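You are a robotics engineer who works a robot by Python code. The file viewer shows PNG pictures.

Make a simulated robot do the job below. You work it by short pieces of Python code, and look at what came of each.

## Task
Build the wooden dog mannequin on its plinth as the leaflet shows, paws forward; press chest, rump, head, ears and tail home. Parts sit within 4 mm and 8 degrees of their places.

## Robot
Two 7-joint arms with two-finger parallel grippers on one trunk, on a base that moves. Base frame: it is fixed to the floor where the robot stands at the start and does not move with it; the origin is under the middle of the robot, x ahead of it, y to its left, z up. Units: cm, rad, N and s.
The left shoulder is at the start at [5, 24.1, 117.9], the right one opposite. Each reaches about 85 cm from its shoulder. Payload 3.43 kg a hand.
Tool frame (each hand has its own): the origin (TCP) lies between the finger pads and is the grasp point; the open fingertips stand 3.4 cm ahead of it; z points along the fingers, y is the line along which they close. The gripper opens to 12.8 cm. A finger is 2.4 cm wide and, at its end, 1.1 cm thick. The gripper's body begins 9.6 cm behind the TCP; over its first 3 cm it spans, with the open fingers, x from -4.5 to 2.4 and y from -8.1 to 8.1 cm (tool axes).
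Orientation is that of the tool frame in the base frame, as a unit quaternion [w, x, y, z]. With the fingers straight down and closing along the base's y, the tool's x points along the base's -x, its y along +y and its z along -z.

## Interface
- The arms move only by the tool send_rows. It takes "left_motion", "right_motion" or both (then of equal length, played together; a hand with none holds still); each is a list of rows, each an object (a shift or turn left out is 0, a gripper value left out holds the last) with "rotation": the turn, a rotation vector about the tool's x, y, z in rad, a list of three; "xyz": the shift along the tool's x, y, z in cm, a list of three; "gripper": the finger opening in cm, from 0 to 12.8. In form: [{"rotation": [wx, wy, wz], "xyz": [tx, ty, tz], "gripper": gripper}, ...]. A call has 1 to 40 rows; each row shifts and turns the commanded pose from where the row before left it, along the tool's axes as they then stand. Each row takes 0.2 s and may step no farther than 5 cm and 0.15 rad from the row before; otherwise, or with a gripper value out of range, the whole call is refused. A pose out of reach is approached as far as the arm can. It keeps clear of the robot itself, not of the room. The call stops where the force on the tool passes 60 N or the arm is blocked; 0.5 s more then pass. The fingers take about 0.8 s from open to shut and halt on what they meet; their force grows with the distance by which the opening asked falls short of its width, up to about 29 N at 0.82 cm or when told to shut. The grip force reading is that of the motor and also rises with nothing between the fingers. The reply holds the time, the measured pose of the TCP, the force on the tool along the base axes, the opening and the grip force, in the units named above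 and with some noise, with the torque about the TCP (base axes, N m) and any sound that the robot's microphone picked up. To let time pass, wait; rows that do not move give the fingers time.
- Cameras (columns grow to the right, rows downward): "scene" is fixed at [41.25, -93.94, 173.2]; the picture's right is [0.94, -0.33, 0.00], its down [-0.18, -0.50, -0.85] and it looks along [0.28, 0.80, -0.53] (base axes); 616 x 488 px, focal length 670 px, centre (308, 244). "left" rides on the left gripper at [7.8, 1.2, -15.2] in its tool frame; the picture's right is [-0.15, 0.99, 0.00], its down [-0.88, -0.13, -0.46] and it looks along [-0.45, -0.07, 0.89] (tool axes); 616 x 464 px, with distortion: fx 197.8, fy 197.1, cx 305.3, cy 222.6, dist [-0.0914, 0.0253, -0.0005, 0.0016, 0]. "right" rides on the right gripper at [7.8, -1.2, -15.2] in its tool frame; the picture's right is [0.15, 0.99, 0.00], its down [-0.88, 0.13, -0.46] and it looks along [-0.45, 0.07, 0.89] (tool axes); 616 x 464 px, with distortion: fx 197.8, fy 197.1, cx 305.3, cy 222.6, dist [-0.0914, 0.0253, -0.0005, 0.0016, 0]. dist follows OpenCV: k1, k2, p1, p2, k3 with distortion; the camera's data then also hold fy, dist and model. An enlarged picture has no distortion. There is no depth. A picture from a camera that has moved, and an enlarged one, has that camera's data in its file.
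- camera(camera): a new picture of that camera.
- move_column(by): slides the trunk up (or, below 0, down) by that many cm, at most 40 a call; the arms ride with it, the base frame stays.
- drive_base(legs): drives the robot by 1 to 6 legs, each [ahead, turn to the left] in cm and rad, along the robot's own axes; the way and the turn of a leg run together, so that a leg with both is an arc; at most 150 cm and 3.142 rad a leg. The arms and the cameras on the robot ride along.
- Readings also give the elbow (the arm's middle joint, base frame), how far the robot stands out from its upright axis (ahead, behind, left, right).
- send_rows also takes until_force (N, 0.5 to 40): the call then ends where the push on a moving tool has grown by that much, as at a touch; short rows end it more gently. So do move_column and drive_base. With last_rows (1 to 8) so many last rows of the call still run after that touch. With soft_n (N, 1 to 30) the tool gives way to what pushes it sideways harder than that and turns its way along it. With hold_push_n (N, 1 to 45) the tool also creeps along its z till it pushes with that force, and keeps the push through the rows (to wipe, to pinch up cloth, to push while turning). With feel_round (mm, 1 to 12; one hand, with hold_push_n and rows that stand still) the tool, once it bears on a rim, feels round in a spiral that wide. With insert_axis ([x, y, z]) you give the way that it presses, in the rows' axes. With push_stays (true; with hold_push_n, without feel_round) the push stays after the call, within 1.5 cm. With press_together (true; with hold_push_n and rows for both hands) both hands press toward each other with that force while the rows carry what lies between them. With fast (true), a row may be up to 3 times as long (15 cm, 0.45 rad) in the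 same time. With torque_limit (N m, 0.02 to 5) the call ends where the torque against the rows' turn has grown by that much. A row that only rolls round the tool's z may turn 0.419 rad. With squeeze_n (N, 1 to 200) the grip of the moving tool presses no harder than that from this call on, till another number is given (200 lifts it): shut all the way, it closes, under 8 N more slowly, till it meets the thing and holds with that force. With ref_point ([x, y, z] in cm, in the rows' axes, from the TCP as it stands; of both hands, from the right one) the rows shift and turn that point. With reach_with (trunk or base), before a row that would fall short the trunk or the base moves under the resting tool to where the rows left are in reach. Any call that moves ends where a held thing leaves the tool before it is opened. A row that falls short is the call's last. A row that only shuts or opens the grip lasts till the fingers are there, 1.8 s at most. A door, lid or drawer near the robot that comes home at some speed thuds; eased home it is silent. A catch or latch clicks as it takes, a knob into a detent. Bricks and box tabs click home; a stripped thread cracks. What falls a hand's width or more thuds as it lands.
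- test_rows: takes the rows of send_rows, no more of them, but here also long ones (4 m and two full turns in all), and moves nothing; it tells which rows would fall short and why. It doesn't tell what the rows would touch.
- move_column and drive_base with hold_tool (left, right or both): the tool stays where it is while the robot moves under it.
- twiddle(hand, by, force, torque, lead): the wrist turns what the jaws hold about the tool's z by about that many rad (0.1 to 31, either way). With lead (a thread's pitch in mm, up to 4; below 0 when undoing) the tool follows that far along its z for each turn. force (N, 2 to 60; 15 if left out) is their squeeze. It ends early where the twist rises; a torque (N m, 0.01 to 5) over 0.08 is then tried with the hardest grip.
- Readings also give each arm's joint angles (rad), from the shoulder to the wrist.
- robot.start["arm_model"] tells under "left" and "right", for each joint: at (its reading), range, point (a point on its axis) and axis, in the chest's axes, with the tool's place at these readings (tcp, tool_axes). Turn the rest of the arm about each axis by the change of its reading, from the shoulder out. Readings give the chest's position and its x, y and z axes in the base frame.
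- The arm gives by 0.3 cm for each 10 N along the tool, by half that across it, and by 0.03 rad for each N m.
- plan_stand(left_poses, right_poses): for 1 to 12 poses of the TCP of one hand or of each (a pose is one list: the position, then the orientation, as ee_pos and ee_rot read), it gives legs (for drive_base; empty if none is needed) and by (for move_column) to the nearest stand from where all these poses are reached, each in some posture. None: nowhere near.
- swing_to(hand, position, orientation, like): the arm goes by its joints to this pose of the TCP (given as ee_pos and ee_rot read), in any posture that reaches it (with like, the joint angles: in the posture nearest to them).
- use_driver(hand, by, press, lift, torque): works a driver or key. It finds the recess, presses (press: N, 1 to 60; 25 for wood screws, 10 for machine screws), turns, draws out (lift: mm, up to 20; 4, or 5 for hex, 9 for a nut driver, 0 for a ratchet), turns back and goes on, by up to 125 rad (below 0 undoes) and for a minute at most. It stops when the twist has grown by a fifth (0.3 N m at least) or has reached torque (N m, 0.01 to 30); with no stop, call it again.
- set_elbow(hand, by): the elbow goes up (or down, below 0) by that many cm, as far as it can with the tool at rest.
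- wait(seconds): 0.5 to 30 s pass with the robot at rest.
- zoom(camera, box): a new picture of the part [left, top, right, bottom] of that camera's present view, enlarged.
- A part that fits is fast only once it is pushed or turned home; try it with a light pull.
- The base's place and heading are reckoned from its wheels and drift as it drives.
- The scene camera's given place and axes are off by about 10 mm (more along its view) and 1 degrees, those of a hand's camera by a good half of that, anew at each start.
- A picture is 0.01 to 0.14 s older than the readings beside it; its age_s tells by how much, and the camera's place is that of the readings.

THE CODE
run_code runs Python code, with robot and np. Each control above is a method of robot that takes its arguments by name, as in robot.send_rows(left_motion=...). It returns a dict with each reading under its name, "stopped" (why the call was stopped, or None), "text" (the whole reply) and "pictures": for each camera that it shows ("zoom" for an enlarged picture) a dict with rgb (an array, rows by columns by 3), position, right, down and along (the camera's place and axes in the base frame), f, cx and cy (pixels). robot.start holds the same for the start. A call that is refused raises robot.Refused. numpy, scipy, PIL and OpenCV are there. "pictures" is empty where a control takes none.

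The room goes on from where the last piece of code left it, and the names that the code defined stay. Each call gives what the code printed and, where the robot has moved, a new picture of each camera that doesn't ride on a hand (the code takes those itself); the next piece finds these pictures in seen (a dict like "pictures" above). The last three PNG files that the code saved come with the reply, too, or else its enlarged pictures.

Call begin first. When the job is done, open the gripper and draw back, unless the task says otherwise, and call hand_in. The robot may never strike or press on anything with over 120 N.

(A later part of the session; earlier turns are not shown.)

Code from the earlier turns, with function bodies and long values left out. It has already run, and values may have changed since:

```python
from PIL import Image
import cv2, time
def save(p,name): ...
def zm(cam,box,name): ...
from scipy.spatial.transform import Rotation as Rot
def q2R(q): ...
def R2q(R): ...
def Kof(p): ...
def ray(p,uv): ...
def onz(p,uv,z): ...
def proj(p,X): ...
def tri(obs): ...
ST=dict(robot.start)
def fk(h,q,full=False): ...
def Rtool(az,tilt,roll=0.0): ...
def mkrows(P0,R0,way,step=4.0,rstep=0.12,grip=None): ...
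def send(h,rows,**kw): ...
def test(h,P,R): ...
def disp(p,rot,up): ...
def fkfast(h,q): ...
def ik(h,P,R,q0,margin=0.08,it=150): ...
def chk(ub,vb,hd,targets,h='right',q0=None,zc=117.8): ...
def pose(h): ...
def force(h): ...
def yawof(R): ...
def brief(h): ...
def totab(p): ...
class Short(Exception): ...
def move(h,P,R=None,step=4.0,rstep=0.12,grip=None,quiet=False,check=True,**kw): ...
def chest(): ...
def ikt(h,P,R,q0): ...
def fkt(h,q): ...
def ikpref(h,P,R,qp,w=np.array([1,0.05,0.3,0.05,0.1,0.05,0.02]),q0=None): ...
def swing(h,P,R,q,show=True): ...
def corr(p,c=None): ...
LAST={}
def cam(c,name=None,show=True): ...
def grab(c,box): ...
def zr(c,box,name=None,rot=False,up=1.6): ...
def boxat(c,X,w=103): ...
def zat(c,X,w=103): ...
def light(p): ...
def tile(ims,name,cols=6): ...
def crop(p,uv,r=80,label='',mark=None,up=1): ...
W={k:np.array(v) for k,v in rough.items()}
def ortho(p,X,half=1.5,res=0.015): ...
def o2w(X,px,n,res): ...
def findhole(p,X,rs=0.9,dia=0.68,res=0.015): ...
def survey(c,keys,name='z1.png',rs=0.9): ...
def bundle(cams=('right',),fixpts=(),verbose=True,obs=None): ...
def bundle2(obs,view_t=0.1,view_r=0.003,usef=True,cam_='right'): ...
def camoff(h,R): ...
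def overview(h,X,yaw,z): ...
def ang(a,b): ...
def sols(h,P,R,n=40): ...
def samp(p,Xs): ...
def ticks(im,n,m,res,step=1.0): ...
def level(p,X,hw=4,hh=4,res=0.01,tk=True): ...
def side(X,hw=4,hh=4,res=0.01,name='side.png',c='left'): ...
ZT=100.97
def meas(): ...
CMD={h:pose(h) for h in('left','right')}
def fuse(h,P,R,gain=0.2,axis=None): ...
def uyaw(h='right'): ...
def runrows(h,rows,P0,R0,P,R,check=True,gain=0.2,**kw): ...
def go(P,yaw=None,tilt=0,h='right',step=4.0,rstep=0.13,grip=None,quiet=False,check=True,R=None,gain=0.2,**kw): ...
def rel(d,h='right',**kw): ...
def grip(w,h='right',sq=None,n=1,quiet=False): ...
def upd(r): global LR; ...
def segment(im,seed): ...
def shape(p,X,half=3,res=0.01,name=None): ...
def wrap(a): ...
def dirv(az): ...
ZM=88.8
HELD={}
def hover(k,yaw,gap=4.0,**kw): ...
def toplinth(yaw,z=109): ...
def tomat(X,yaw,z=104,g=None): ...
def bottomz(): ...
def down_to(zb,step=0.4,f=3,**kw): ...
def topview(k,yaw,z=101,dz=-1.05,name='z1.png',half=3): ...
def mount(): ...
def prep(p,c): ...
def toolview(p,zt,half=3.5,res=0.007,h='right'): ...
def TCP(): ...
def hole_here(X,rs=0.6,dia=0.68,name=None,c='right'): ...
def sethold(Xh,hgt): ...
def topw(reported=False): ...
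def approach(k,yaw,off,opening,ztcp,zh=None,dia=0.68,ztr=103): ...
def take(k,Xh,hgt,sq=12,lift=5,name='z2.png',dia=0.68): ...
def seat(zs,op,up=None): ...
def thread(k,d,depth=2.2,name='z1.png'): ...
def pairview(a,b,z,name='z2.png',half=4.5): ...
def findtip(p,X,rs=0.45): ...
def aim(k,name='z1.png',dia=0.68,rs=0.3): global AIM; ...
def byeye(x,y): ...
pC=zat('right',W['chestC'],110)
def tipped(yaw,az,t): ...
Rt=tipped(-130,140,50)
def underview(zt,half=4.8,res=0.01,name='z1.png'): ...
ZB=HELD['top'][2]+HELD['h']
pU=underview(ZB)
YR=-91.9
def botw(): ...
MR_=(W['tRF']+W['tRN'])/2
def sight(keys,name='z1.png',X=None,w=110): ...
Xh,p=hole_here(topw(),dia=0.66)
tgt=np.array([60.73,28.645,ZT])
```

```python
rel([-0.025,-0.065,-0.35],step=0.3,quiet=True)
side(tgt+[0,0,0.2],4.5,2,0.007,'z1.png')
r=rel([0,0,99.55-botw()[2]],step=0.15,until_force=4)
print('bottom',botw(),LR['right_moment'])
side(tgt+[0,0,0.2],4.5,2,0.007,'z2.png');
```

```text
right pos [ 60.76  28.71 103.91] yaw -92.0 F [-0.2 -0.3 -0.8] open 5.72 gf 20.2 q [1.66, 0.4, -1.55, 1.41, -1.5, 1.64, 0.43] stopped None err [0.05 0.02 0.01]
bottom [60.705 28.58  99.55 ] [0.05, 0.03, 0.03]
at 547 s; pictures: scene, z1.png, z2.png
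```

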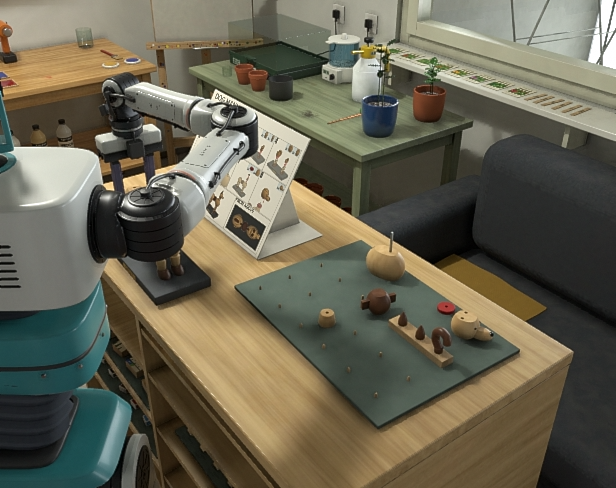

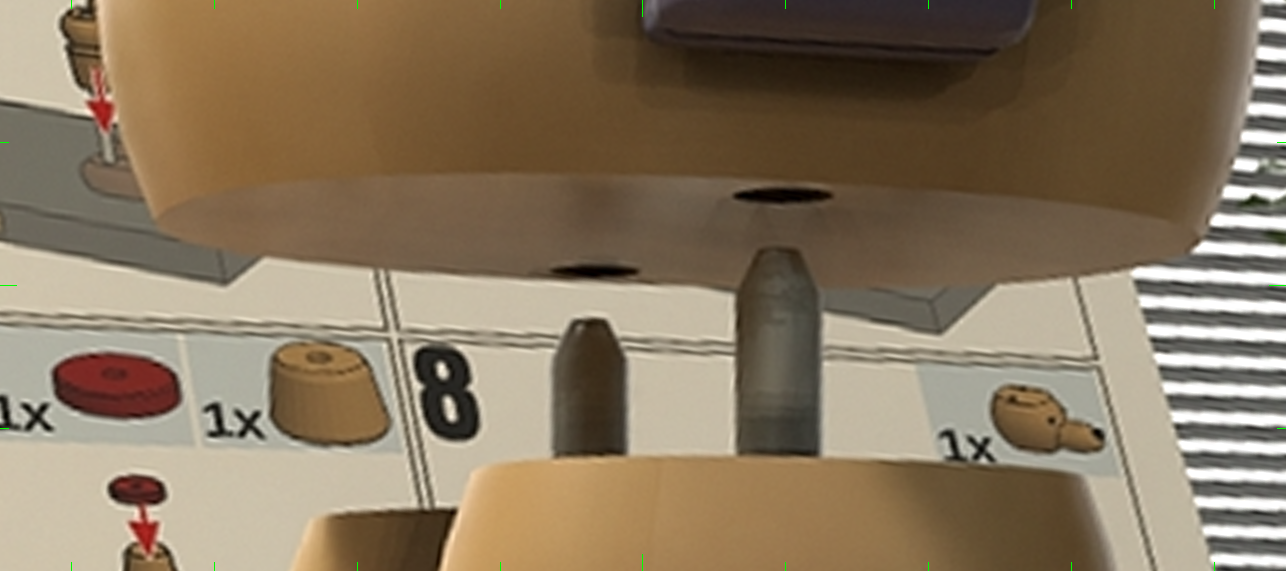

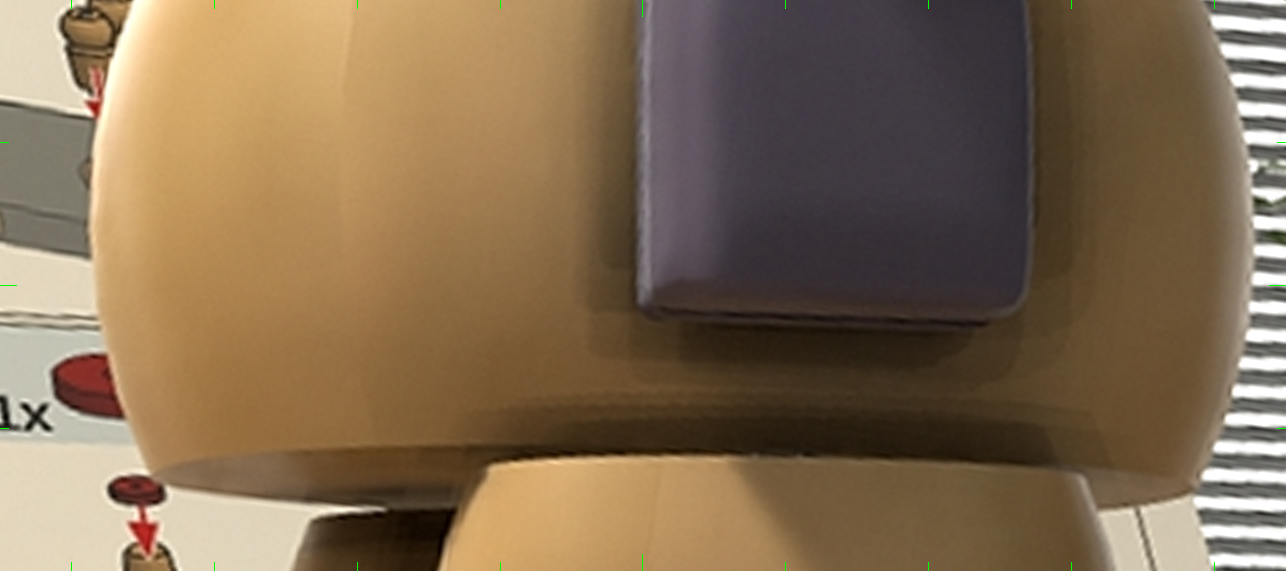

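```python
def press(n,step=0.08,fmax=25,h='right'):
    for i in range(n):
        r=rel([0,0,-step],quiet=True,check=False)
        F=force(h);print('cmd z %.2f meas %.2f F'%(TCP()[2],pose(h)[0][2]),F.round(1),'open',ST['right_opening'])
        if F[2]>fmax or r['stopped'] or np.hypot(F[0],F[1])>12: break
press(12,0.1,20)
side(tgt+[0,0,0.2],4.5,2,0.007,'z2.png');
```

```text
cmd z 103.80 meas 103.86 F [ 0.3 -0.1 -1.2] open 5.72
cmd z 103.70 meas 103.79 F [-0.4  0.4  1. ] open 5.72
  >> heard : snap
cmd z 103.60 meas 103.80 F [0.8 1.3 3.8] open 5.72
cmd z 103.50 meas 103.86 F [-0.4 -0.2  6. ] open 5.72
cmd z 103.40 meas 103.86 F [-0.8  0.7  7.1] open 5.72
cmd z 103.30 meas 103.86 F [-0.1  0.1  9.4] open 5.72
cmd z 103.20 meas 103.86 F [ 0.6 -0.7 12.7] open 5.72
cmd z 103.10 meas 103.86 F [ 0.2 -0.8 14.2] open 5.72
cmd z 103.00 meas 103.86 F [-0.6 -2.1 15.2] open 5.72
cmd z 102.90 meas 103.85 F [-0.2 -1.4 17.6] open 5.72
cmd z 102.80 meas 103.75 F [ 0.1 -2.2 18.6] open 5.74
cmd z 102.70 meas 103.58 F [ 0.4 -1.5 17.9] open 5.74
at 551 s; pictures: scene, z2.png
```

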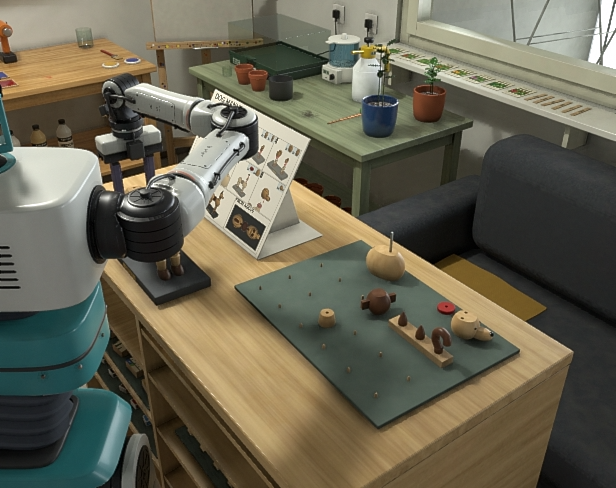

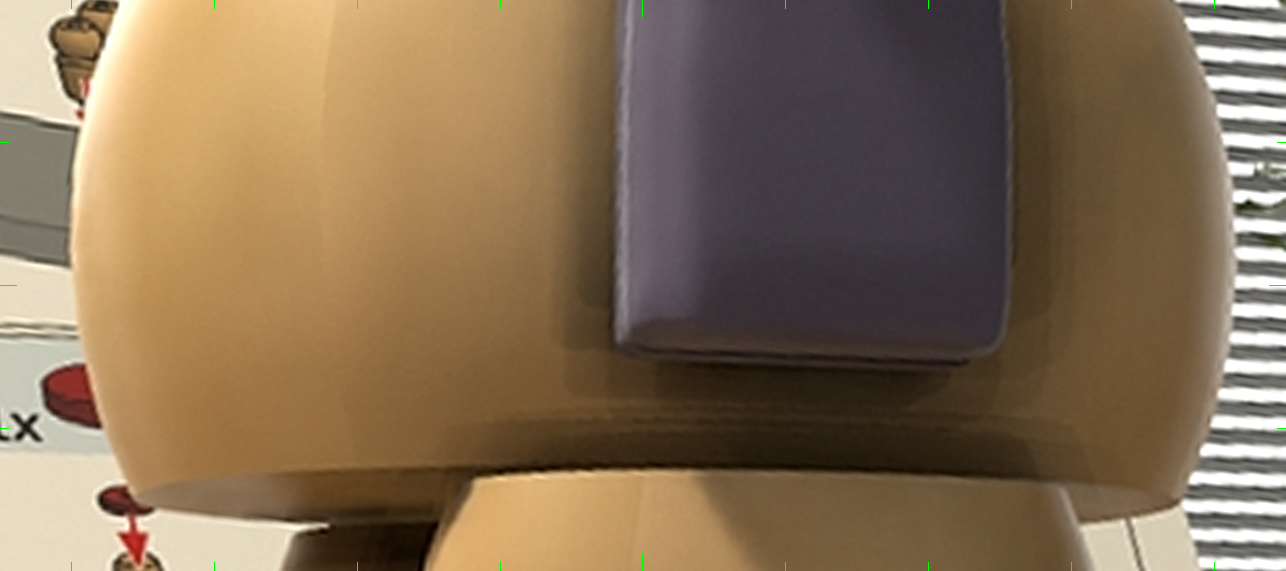

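```python
def pull(n,step=0.1,fmax=3.5):
    for i in range(n):
        r=rel([0,0,step],quiet=True,check=False);F=force('right');print('cmd z %.2f meas %.2f F'%(TCP()[2],pose('right')[0][2]),F.round(1))
        if F[2]<-fmax: break
rel([0,0,0.7],step=0.25)
pull(6)
rel([0,0,-0.15],quiet=True)
grip(7.6)
rel([0,0,7],step=2)
CMD['right']=(CMD['right'][0],CMD['right'][1])
side([60.6,21.5,99],12,8,0.024,'z2.png')
Xh,p=hole_here(np.array([60.75,29.6,104.7]),dia=0.66,name='z1.png')
```

```text
right pos [ 60.84  28.63 103.57] yaw -91.9 F [-2.3 -0.2  7.9] open 5.67 gf 19.4 q [1.66, 0.4, -1.55, 1.42, -1.5, 1.63, 0.43] stopped None err [ 0.13 -0.05  0.17]
cmd z 103.50 meas 103.57 F [-2.2  1.4  4.8]
cmd z 103.60 meas 103.57 F [-0.6  1.2  2.9]
cmd z 103.70 meas 103.57 F [-2.1  1.2  1.4]
cmd z 103.80 meas 103.57 F [-0.4  4.4  0.8]
cmd z 103.90 meas 103.57 F [-3.7  1.7 -2.1]
cmd z 104.00 meas 103.57 F [-1.7  2.1 -4.2]
right pos [ 60.84  28.81 103.75] yaw -92.0 F [ 0.2  0.7 -0.1] open 7.61 gf 0.0 q [1.66, 0.4, -1.55, 1.41, -1.5, 1.64, 0.43] stopped None
right pos [ 60.66  28.63 110.84] yaw -92.0 F [0.3 0.7 0.3] open 7.61 gf 0.1 q [1.77, 0.37, -1.49, 1.35, -1.42, 1.76, 0.41] stopped None err [-0.05 -0.06 -0.01]
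hole [ 60.67  29.64 104.7 ] dia 0.663 rel tcp [-0.04  0.95 -6.15]
at 557 s; pictures: scene, z2.png, z1.png
```

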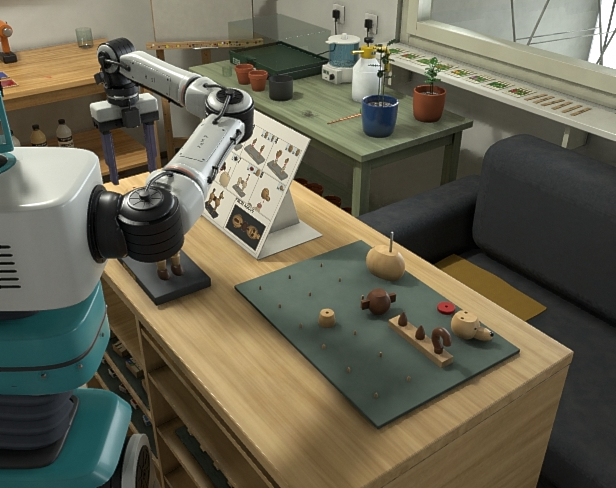

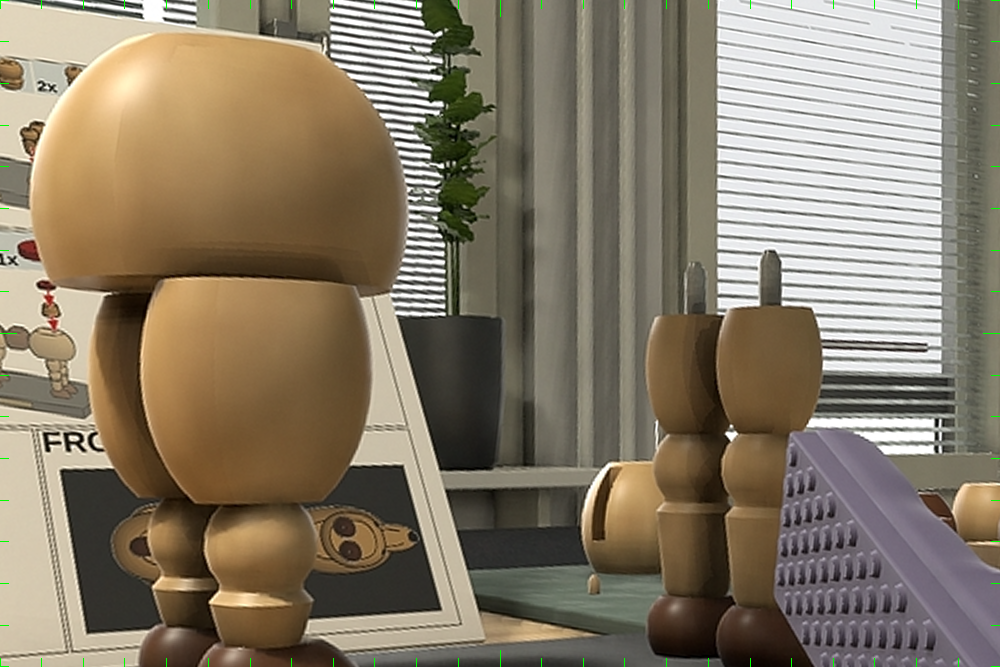

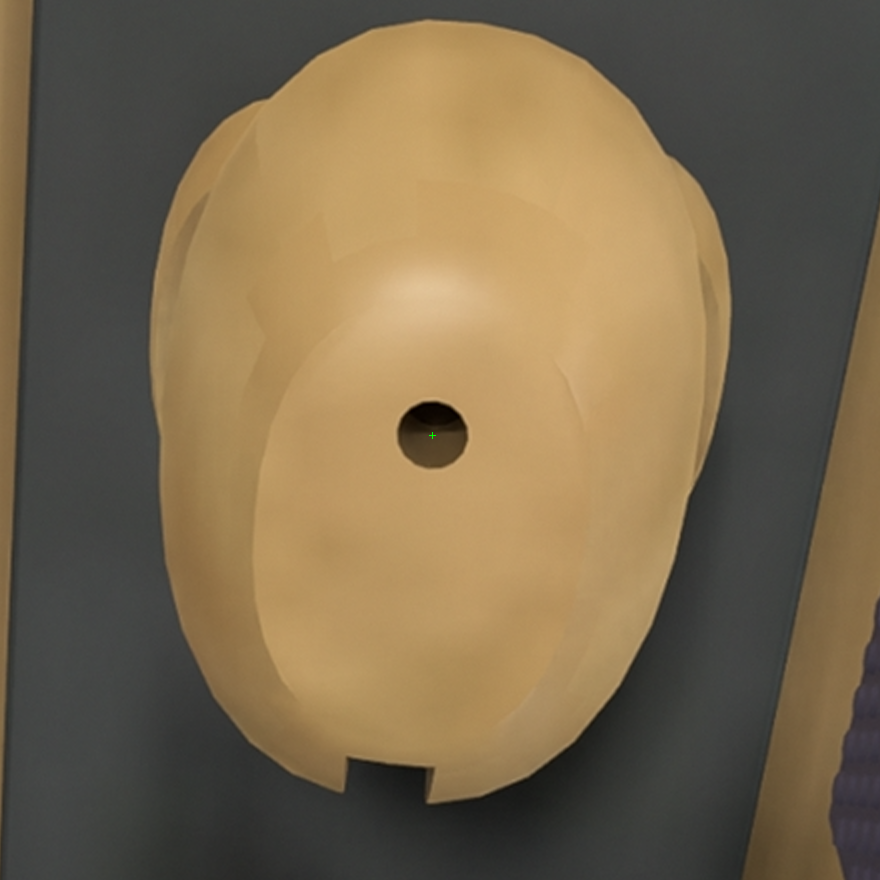

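```python
azC=-73.6
go([62,12,111],-90,quiet=True)
tomat([99.5,-11],azC,z=106,g=7.6)
go([100.23,-11.31,104.5],azC)
uvC=proj(pC,o2w([100.3,-11.2,91.6],(515,382),800,0.0125))
X0=onz(pC,uvC,100.0);print(X0)
cam('right',show=False);p=zat('right',X0+[0,0,-3],110);t=findtip(p,X0,0.5);print(t)
print(tri([(pC,uvC),(p,t[0])]))
V=disp(p,False,1.6);save(V,'z1.png')
```

```text
right pos [100.29 -11.44 104.42] yaw -73.5 F [ 0.1 -0.4  0.4] open 7.61 gf 0.2 q [1.62, 1.31, -1.42, 0.98, -1.67, 1.74, -1.25] stopped None err [ 0.06 -0.13 -0.08]
[100.458 -12.23  100.   ]
(array([304.078, 285.254]), array([100.429, -12.144, 100.   ]), np.float32(21.462175))
(array([100.46 , -12.241,  99.777]), array([0.001, 0.001]))
at 563 s; pictures: scene, z1.png
```

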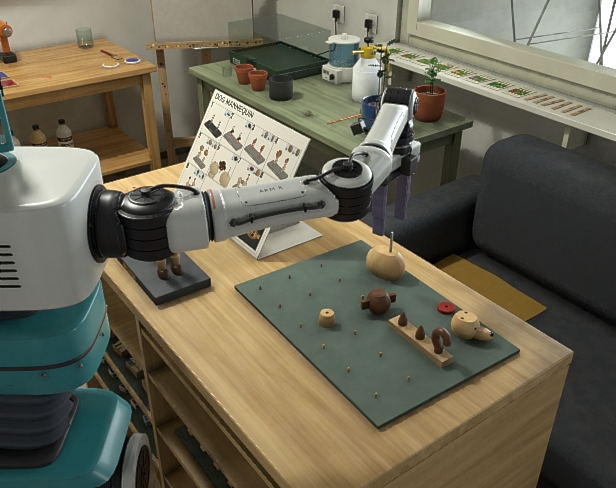

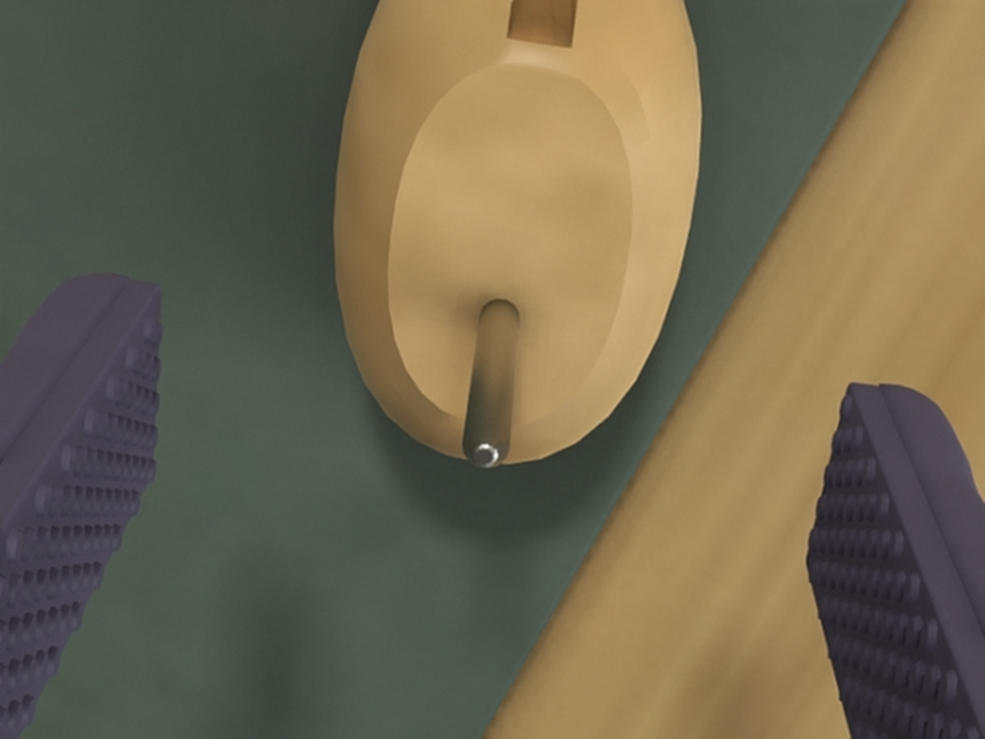

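```python
print('rod foot z',[onz(V,(499,314),z) for z in (94.5,94.8,95.1)])
r=rel([0,0,93.5-TCP()[2]],step=0.5,until_force=3.5)
cam('right',show=False);p=zat('right',[100.23,-11.31,92.5],130)
Image.fromarray(toolview(p,93.5-91.3,5,0.0125)).save('z1.png')
```

```text
rod foot z [array([100.435, -12.284,  94.5  ]), array([100.402, -12.181,  94.8  ]), array([100.369, -12.078,  95.1  ])]
right pos [100.41 -11.39  93.42] yaw -73.5 F [ 0.5  0.5 -0.9] open 7.61 gf 0.0 q [1.38, 1.31, -1.52, 0.97, -1.54, 1.43, -1.25] stopped None err [ 0.17 -0.06 -0.08]
at 568 s; pictures: scene, z1.png
```

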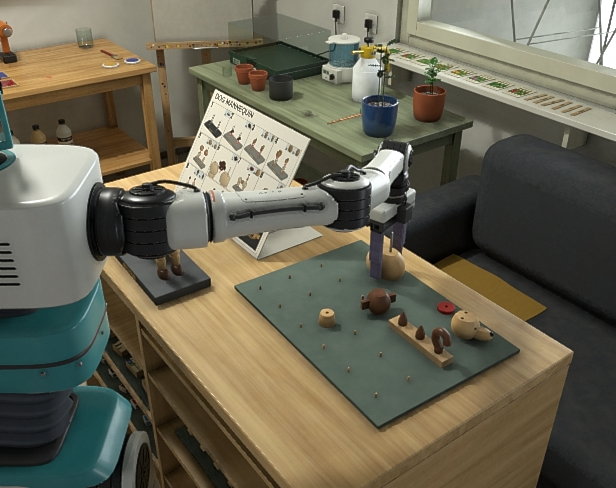

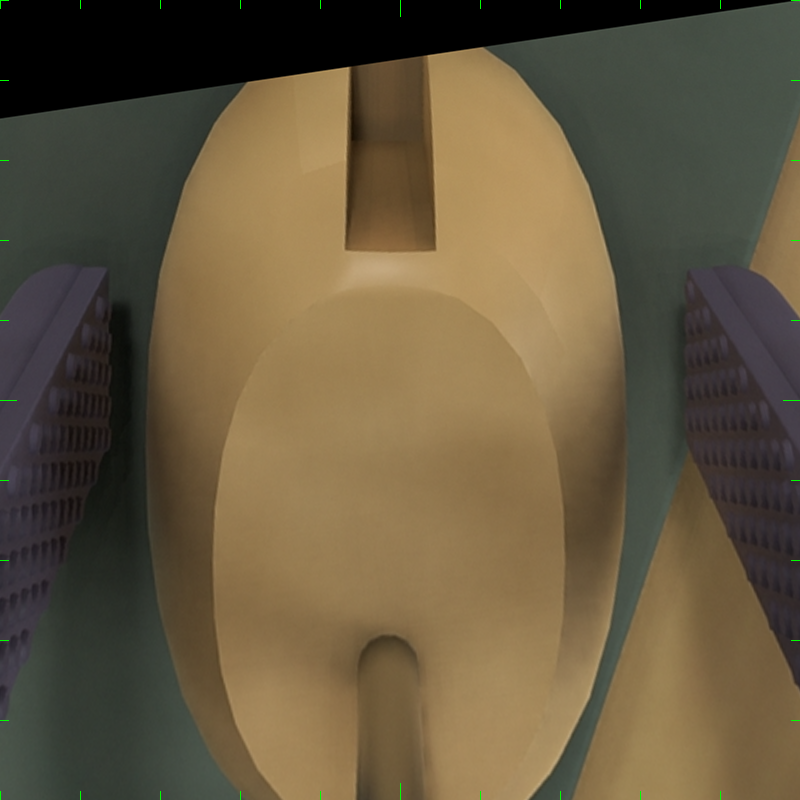

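```python
rel(-0.15*CMD['right'][1][:,1],quiet=True)
grip(0,sq=22,n=2)
ZBc=TCP()[2]-ZM;print(ZBc)
r=rel([0,0,1.6],step=0.4,until_force=12,quiet=True)
rel([0,0,4])
cam('right',show=False);p=zat('right',TCP(),140);Image.fromarray(toolview(p,ZBc-5.85,5,0.0125)).save('z3.png')
go([*TCP()[:2],106.5],quiet=True)
go([90,-9,107],-100,quiet=True)
go([72,-5,107.5],-120,quiet=True)
go([62,5,113],-130,quiet=True)
go([56,18,116],-130,quiet=True)
go([52,24,115],R=Rt,rstep=0.1)
pU=underview(ZBc,5.2,0.011)
```

```text
right pos [100.05 -11.45  93.36] yaw -73.5 F [ 0.3 -0.2  0.3] open 5.65 gf 19.7 q [1.38, 1.32, -1.52, 0.99, -1.54, 1.43, -1.24] stopped None
4.70005304322504
right pos [ 99.99 -11.4   99.12] yaw -73.5 F [ 0.2  0.4 -2.2] open 5.65 gf 19.8 q [1.49, 1.34, -1.47, 1.02, -1.6, 1.58, -1.23] stopped None err [-0.11 -0.02  0.02]
right pos [ 51.93  23.95 114.89] yaw -130.1 F [-0.1 -1.4 -1.4] open 5.65 gf 20.1 q [1.48, 0.92, -1.22, 1.97, -1.13, 1.06, 1.09] stopped None err [-0.07 -0.05 -0.11]
at 581 s; pictures: scene, z3.png, z1.png
```

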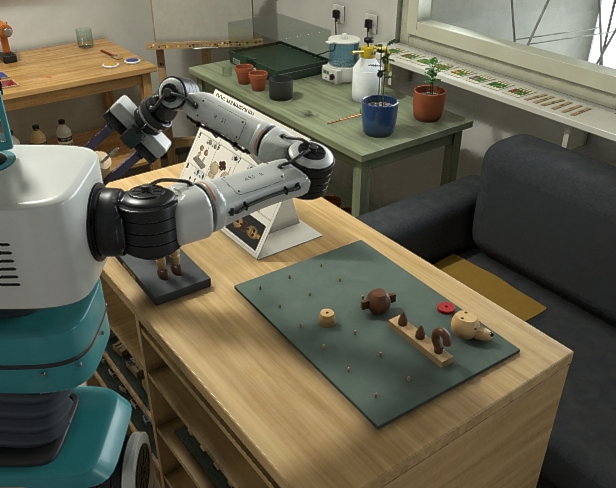

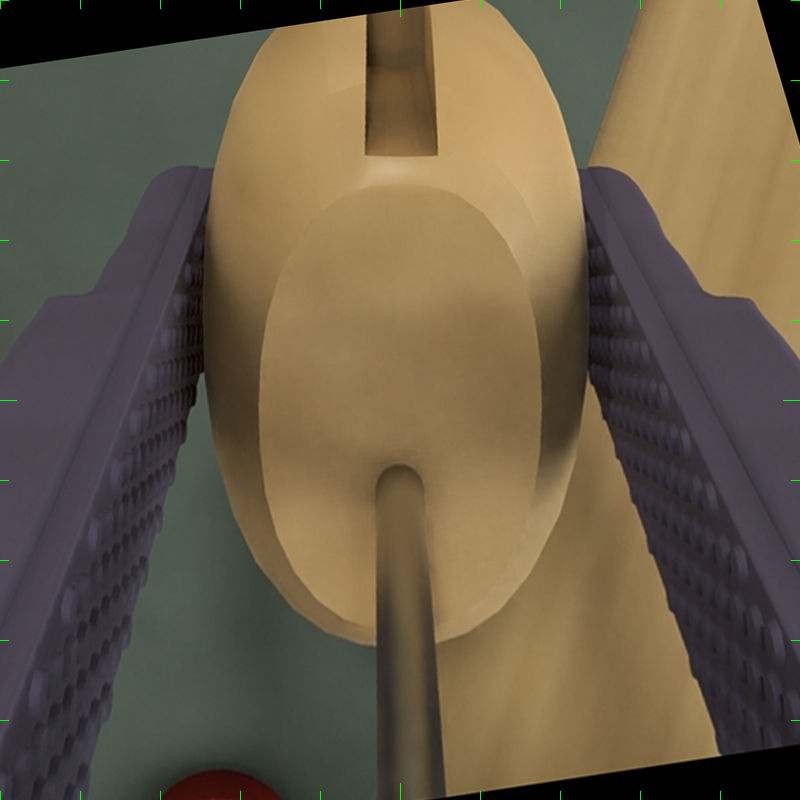

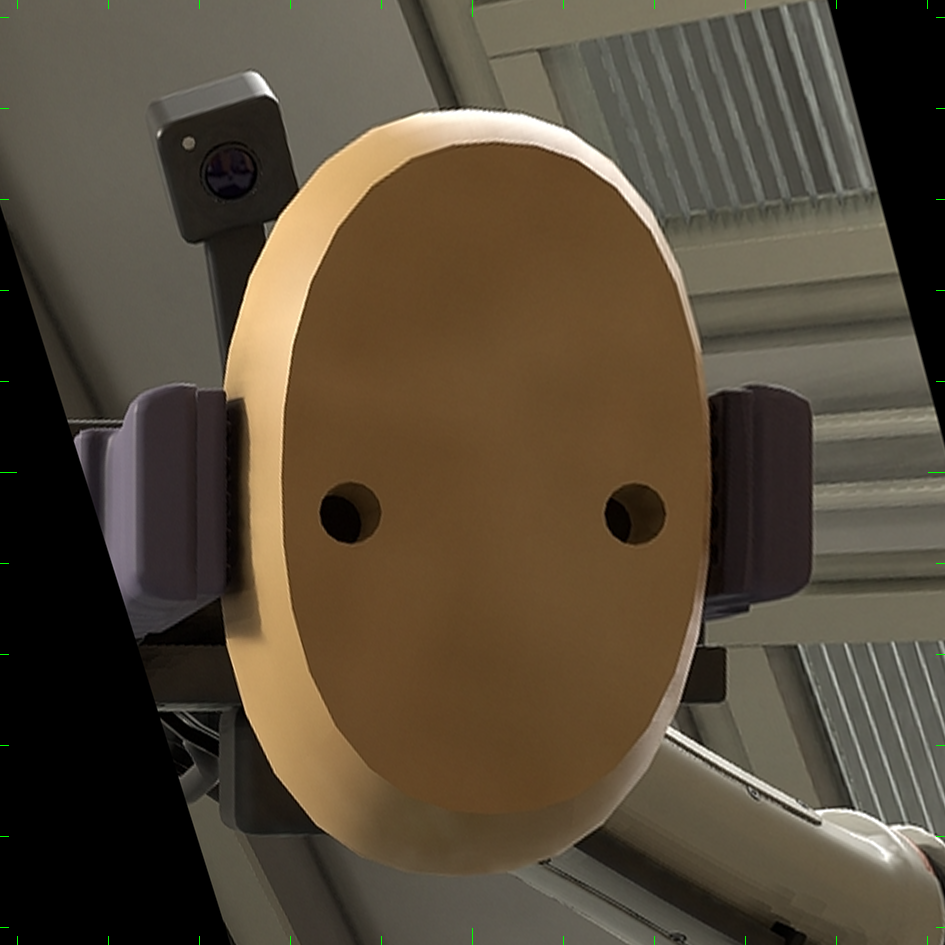

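```python
go([56,18,116],R=Rtool(-130,0),rstep=0.1,quiet=True)
HELD['bot']=np.array([-0.53,0,ZBc]);YC=-91.1
MF=(W['tFF']+W['tFN'])/2
go([60.5,10,114],YC,quiet=True)
go(MF+[0,-5,2.2]-Rtool(YC,0)@HELD['bot'],YC,step=2)
tp=sight(['tFF','tFN'])
tgt=np.mean(tp,0)+[-0.02,0,0]
rel(tgt+[0,0,0.7]-botw(),step=2)
side(tgt+[0,0,0.5],4.5,2.5,0.007,'z2.png');
```

```text
right pos [ 60.51  10.13 107.68] yaw -91.4 F [ 0.   0.7 -1.1] open 5.65 gf 19.9 q [1.77, 0.93, -1.5, 2.14, -1.34, 1.7, 0.63] stopped None err [ 0.02  0.01 -0.19]
tFF [ 62.08  14.61 100.97] score 26.8 [-0.01  0.06  0.  ]
tFN [ 58.86  14.67 100.97] score 27.0 [-0.03  0.05  0.  ]
centre of patch [ 60.486  14.585 100.97 ]
right pos [ 60.4   15.17 106.37] yaw -91.0 F [-0.2 -0.3 -1.9] open 5.65 gf 20.1 q [1.73, 0.78, -1.52, 1.98, -1.4, 1.67, 0.6] stopped None err [-0.06  0.    0.  ]
at 587 s; pictures: scene, z1.png, z2.png
```

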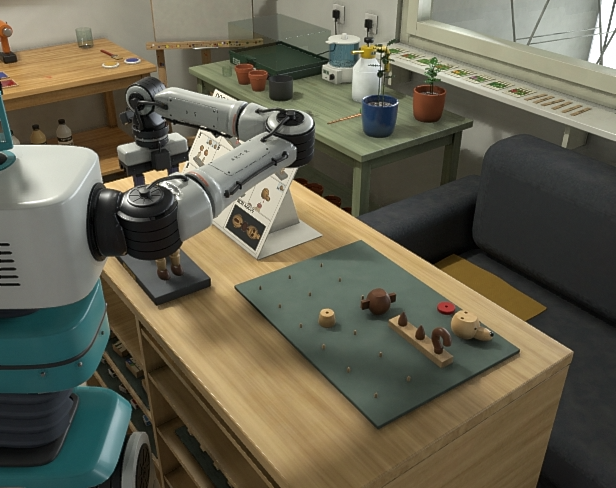

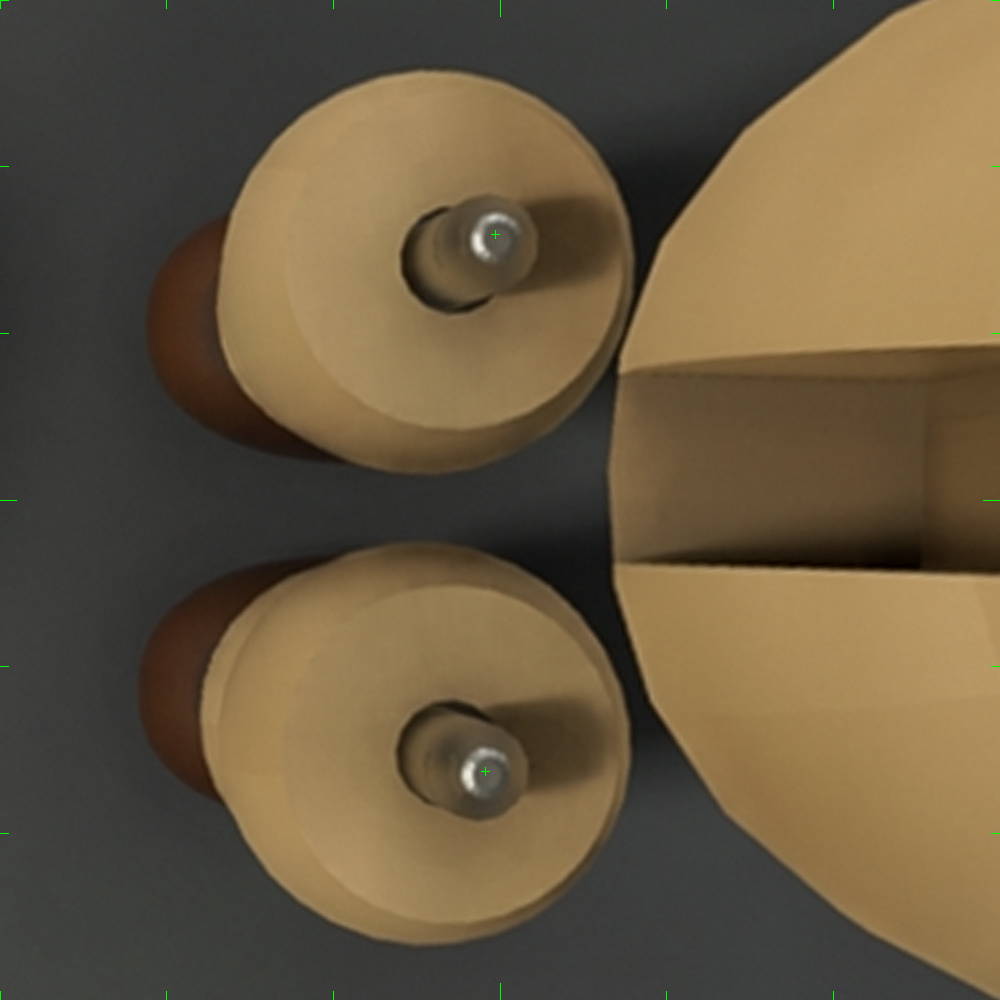

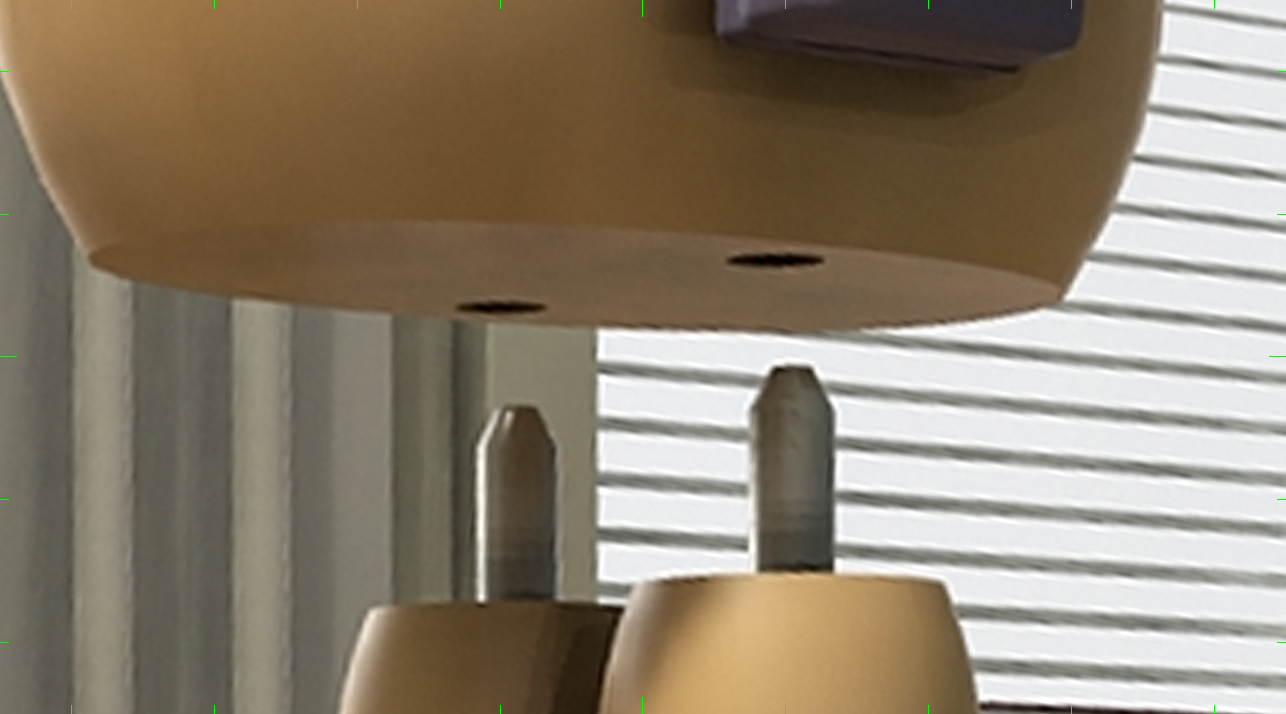

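```python
rel([-0.03,-0.12,-0.35],step=0.3,quiet=True)
side(tgt+[0,0,0.2],4.5,2,0.007,'z1.png')
r=rel([0,0,99.6-botw()[2]],step=0.15,until_force=4)
print('bottom',botw(),LR['right_moment'])
if botw()[2]<100.0: press(9,0.1,11)
side(tgt+[0,0,0.2],4.5,2,0.007,'z2.png');
```

```text
right pos [ 60.41  15.14 104.32] yaw -91.0 F [ 0.2 -0.1 -1.3] open 5.65 gf 19.8 q [1.69, 0.8, -1.54, 2.0, -1.45, 1.64, 0.6] stopped None err [-0.02  0.09  0.02]
bottom [60.417 14.516 99.6  ] [-0.02, -0.02, 0.02]
cmd z 104.20 meas 104.16 F [-1.6 -1.  -1.3] open 5.65
cmd z 104.10 meas 104.14 F [-0.6 -0.8 -0.9] open 5.65
cmd z 104.00 meas 104.11 F [-0.5 -0.2  1.8] open 5.65
  >> heard : snap
cmd z 103.90 meas 104.16 F [ 1.  -1.3  6. ] open 5.65
cmd z 103.80 meas 104.17 F [ 0.6 -3.8  7.5] open 5.65
cmd z 103.70 meas 104.17 F [ 0.  -3.5  8.5] open 5.65
cmd z 103.60 meas 104.17 F [ 1.3 -5.1 12.2] open 5.65
at 593 s; pictures: scene, z1.png, z2.png
```

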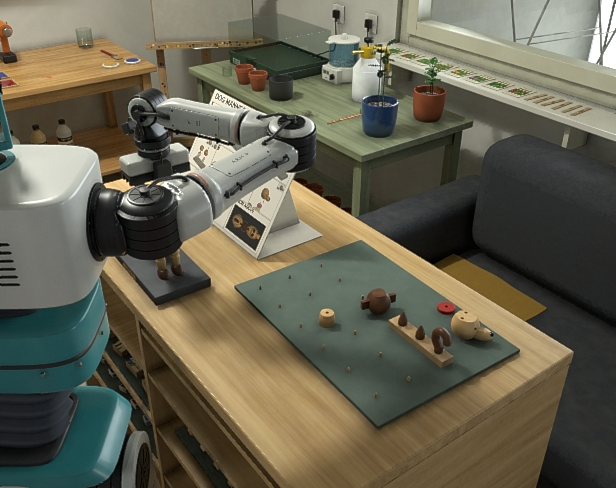

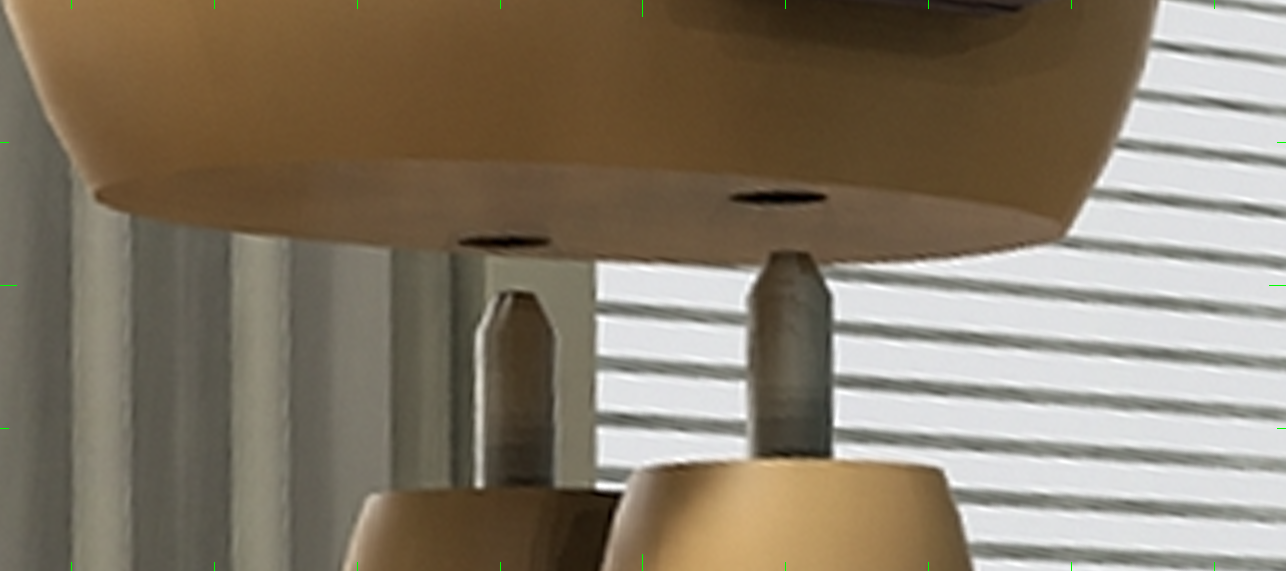

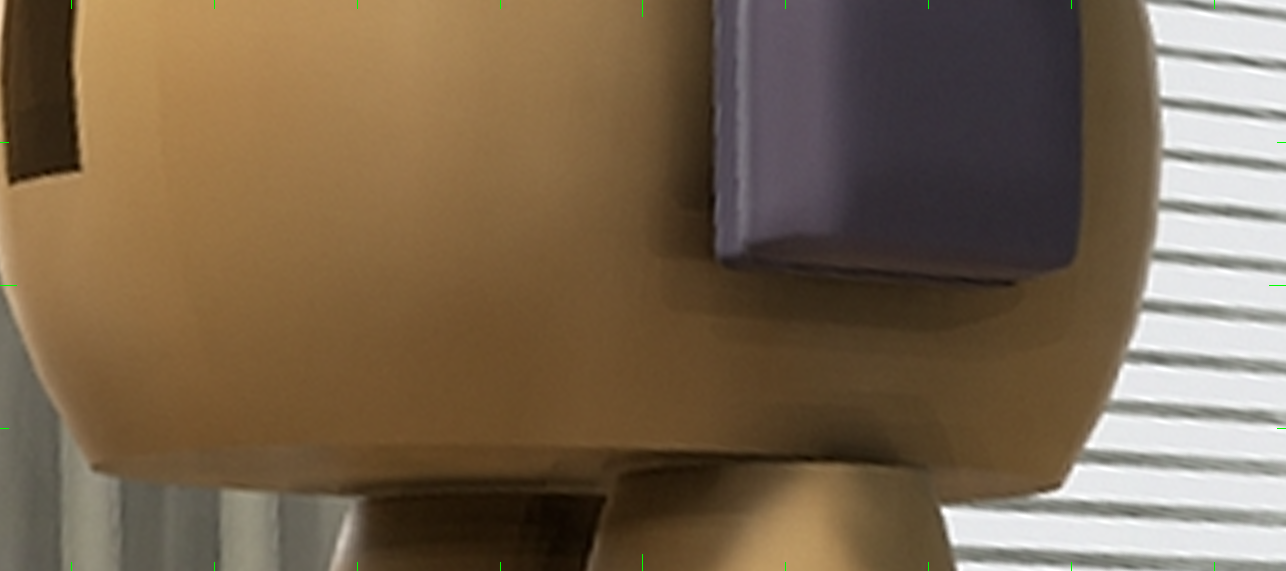

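```python
rel([0,0,0.45],step=0.25)
pull(5)
rel([0,0,-0.2],quiet=True)
grip(7.6)
rel([0,0,10.5],step=2)
go(overview('right',[60.6,22.2],-91.2,115)[0],-91.2)
cam('right',show=False);X=np.array([60.6,22.2,104.3]);pS=zat('right',X,110);print(pS['position'])
Image.fromarray(ticks(ortho(pS,X,6,0.01)[300:-300],600,1200,0.01)).save('z1.png')
side([60.6,21.5,101],12,11,0.024,'z2.png');
```

```text
right pos [ 60.53  15.08 104.17] yaw -91.0 F [ 0.3 -2.4  1.7] open 5.65 gf 20.0 q [1.7, 0.8, -1.55, 2.0, -1.45, 1.63, 0.6] stopped None err [0.1  0.03 0.12]
cmd z 104.15 meas 104.17 F [ 2.  -2.4  0. ]
cmd z 104.25 meas 104.17 F [ 0.3 -2.8 -3. ]
cmd z 104.35 meas 104.17 F [ 2.6 -1.  -5.4]
right pos [ 60.47  15.15 104.12] yaw -91.0 F [-0.1  1.   0.4] open 7.65 gf 0.0 q [1.69, 0.79, -1.55, 2.0, -1.45, 1.63, 0.61] stopped None
right pos [ 60.42  15.07 114.7 ] yaw -91.0 F [ 0.5 -0.1  0.8] open 7.65 gf 0.0 q [1.88, 0.75, -1.44, 1.88, -1.24, 1.82, 0.58] stopped None err [-0.01  0.02  0.05]
right pos [ 60.66  14.31 114.95] yaw -91.0 F [-1.2 -0.8 -0.4] open 7.65 gf 0.0 q [1.88, 0.77, -1.44, 1.9, -1.24, 1.82, 0.58] stopped None err [-0.1   0.09 -0.05]
[ 60.565  22.22  129.817]
at 599 s; pictures: scene, z1.png, z2.png
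```

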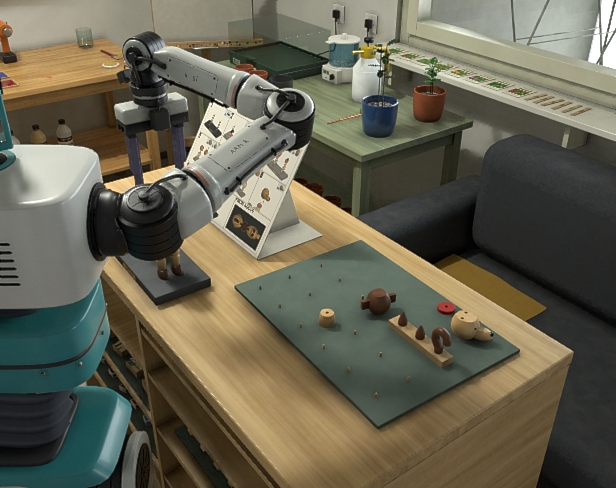

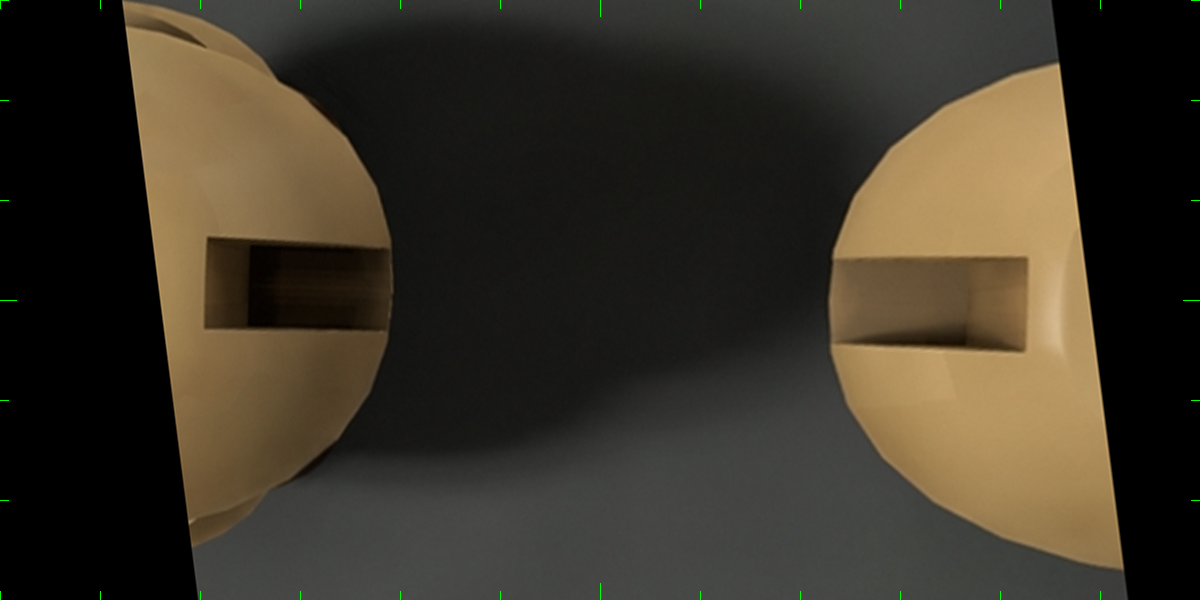

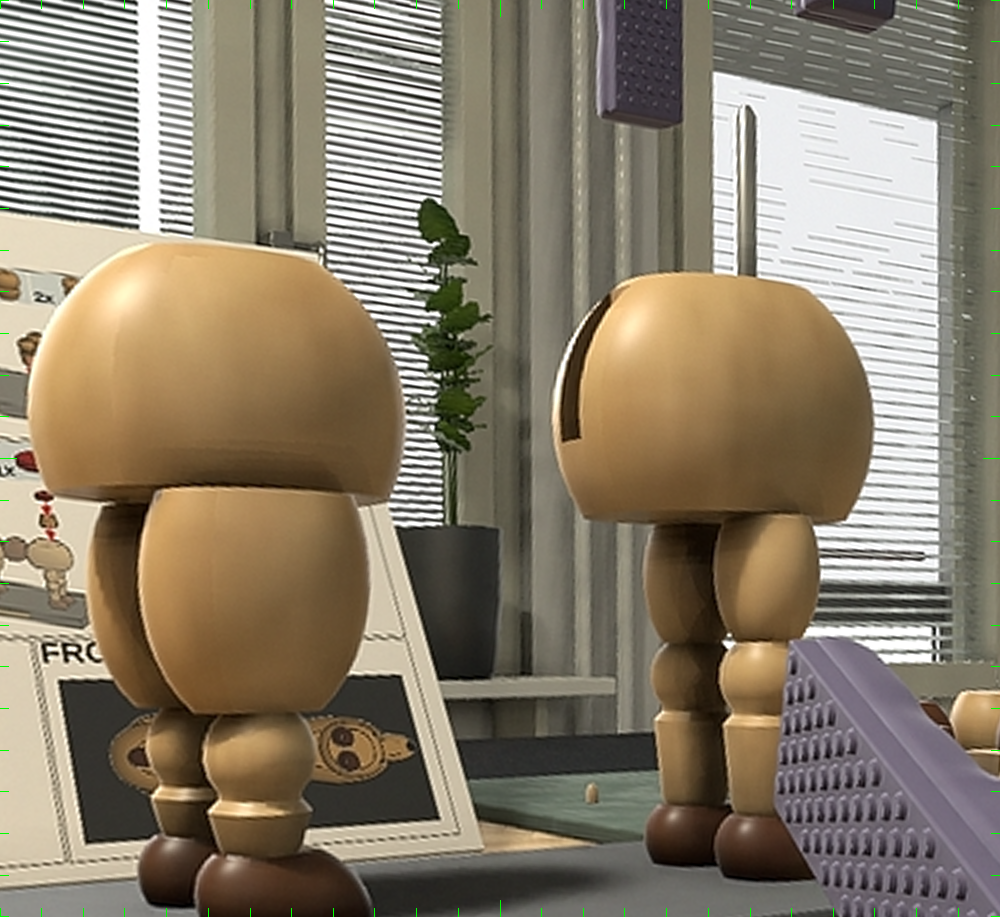

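```python
go([62,5,114],-110,quiet=True)
W['waist']=np.array([89.7,-20.6,93.3])
tomat([84,-20],-190,z=106,g=7)
go(overview('right',W['waist'],-190,104)[0],-190)
cam('right',show=False);pW=zat('right',W['waist'],110);print(pW['position'])
C,az,L,Wd,im=shape(pW,[89.7,-20.6,91.8],half=4.5,res=0.01,name='z1.png');print(C,az,L,Wd)
go([82,-31,103],-90)
cam('right',show=False);pW2=zat('right',W['waist'],110);VW2=disp(pW2,False,1.6);save(VW2,'z2.png')
zr('scene',[345,275,410,326],'z3.png');
```

```text
right pos [ 81.55 -19.51 104.  ] yaw 170.1 F [ 0.1  0.6 -1.2] open 7.04 gf 0.0 q [1.73, 1.96, -1.53, 1.98, -1.55, 1.77, 1.14] stopped None err [-0.24  0.02 -0.  ]
[ 89.659 -20.588 118.824]
[ 89.929 -20.693  91.8  ] -14.18800808596301 7.775375769579805 4.66187169446589
right pos [ 82.09 -31.05 103.16] yaw -89.8 F [ 0.9 -0.4  0.2] open 7.04 gf 0.1 q [1.64, 2.21, -1.47, 1.87, -1.56, 1.72, -0.96] stopped None err [ 0.09 -0.05  0.16]
at 609 s; pictures: scene, z1.png, z2.png, z3.png
```

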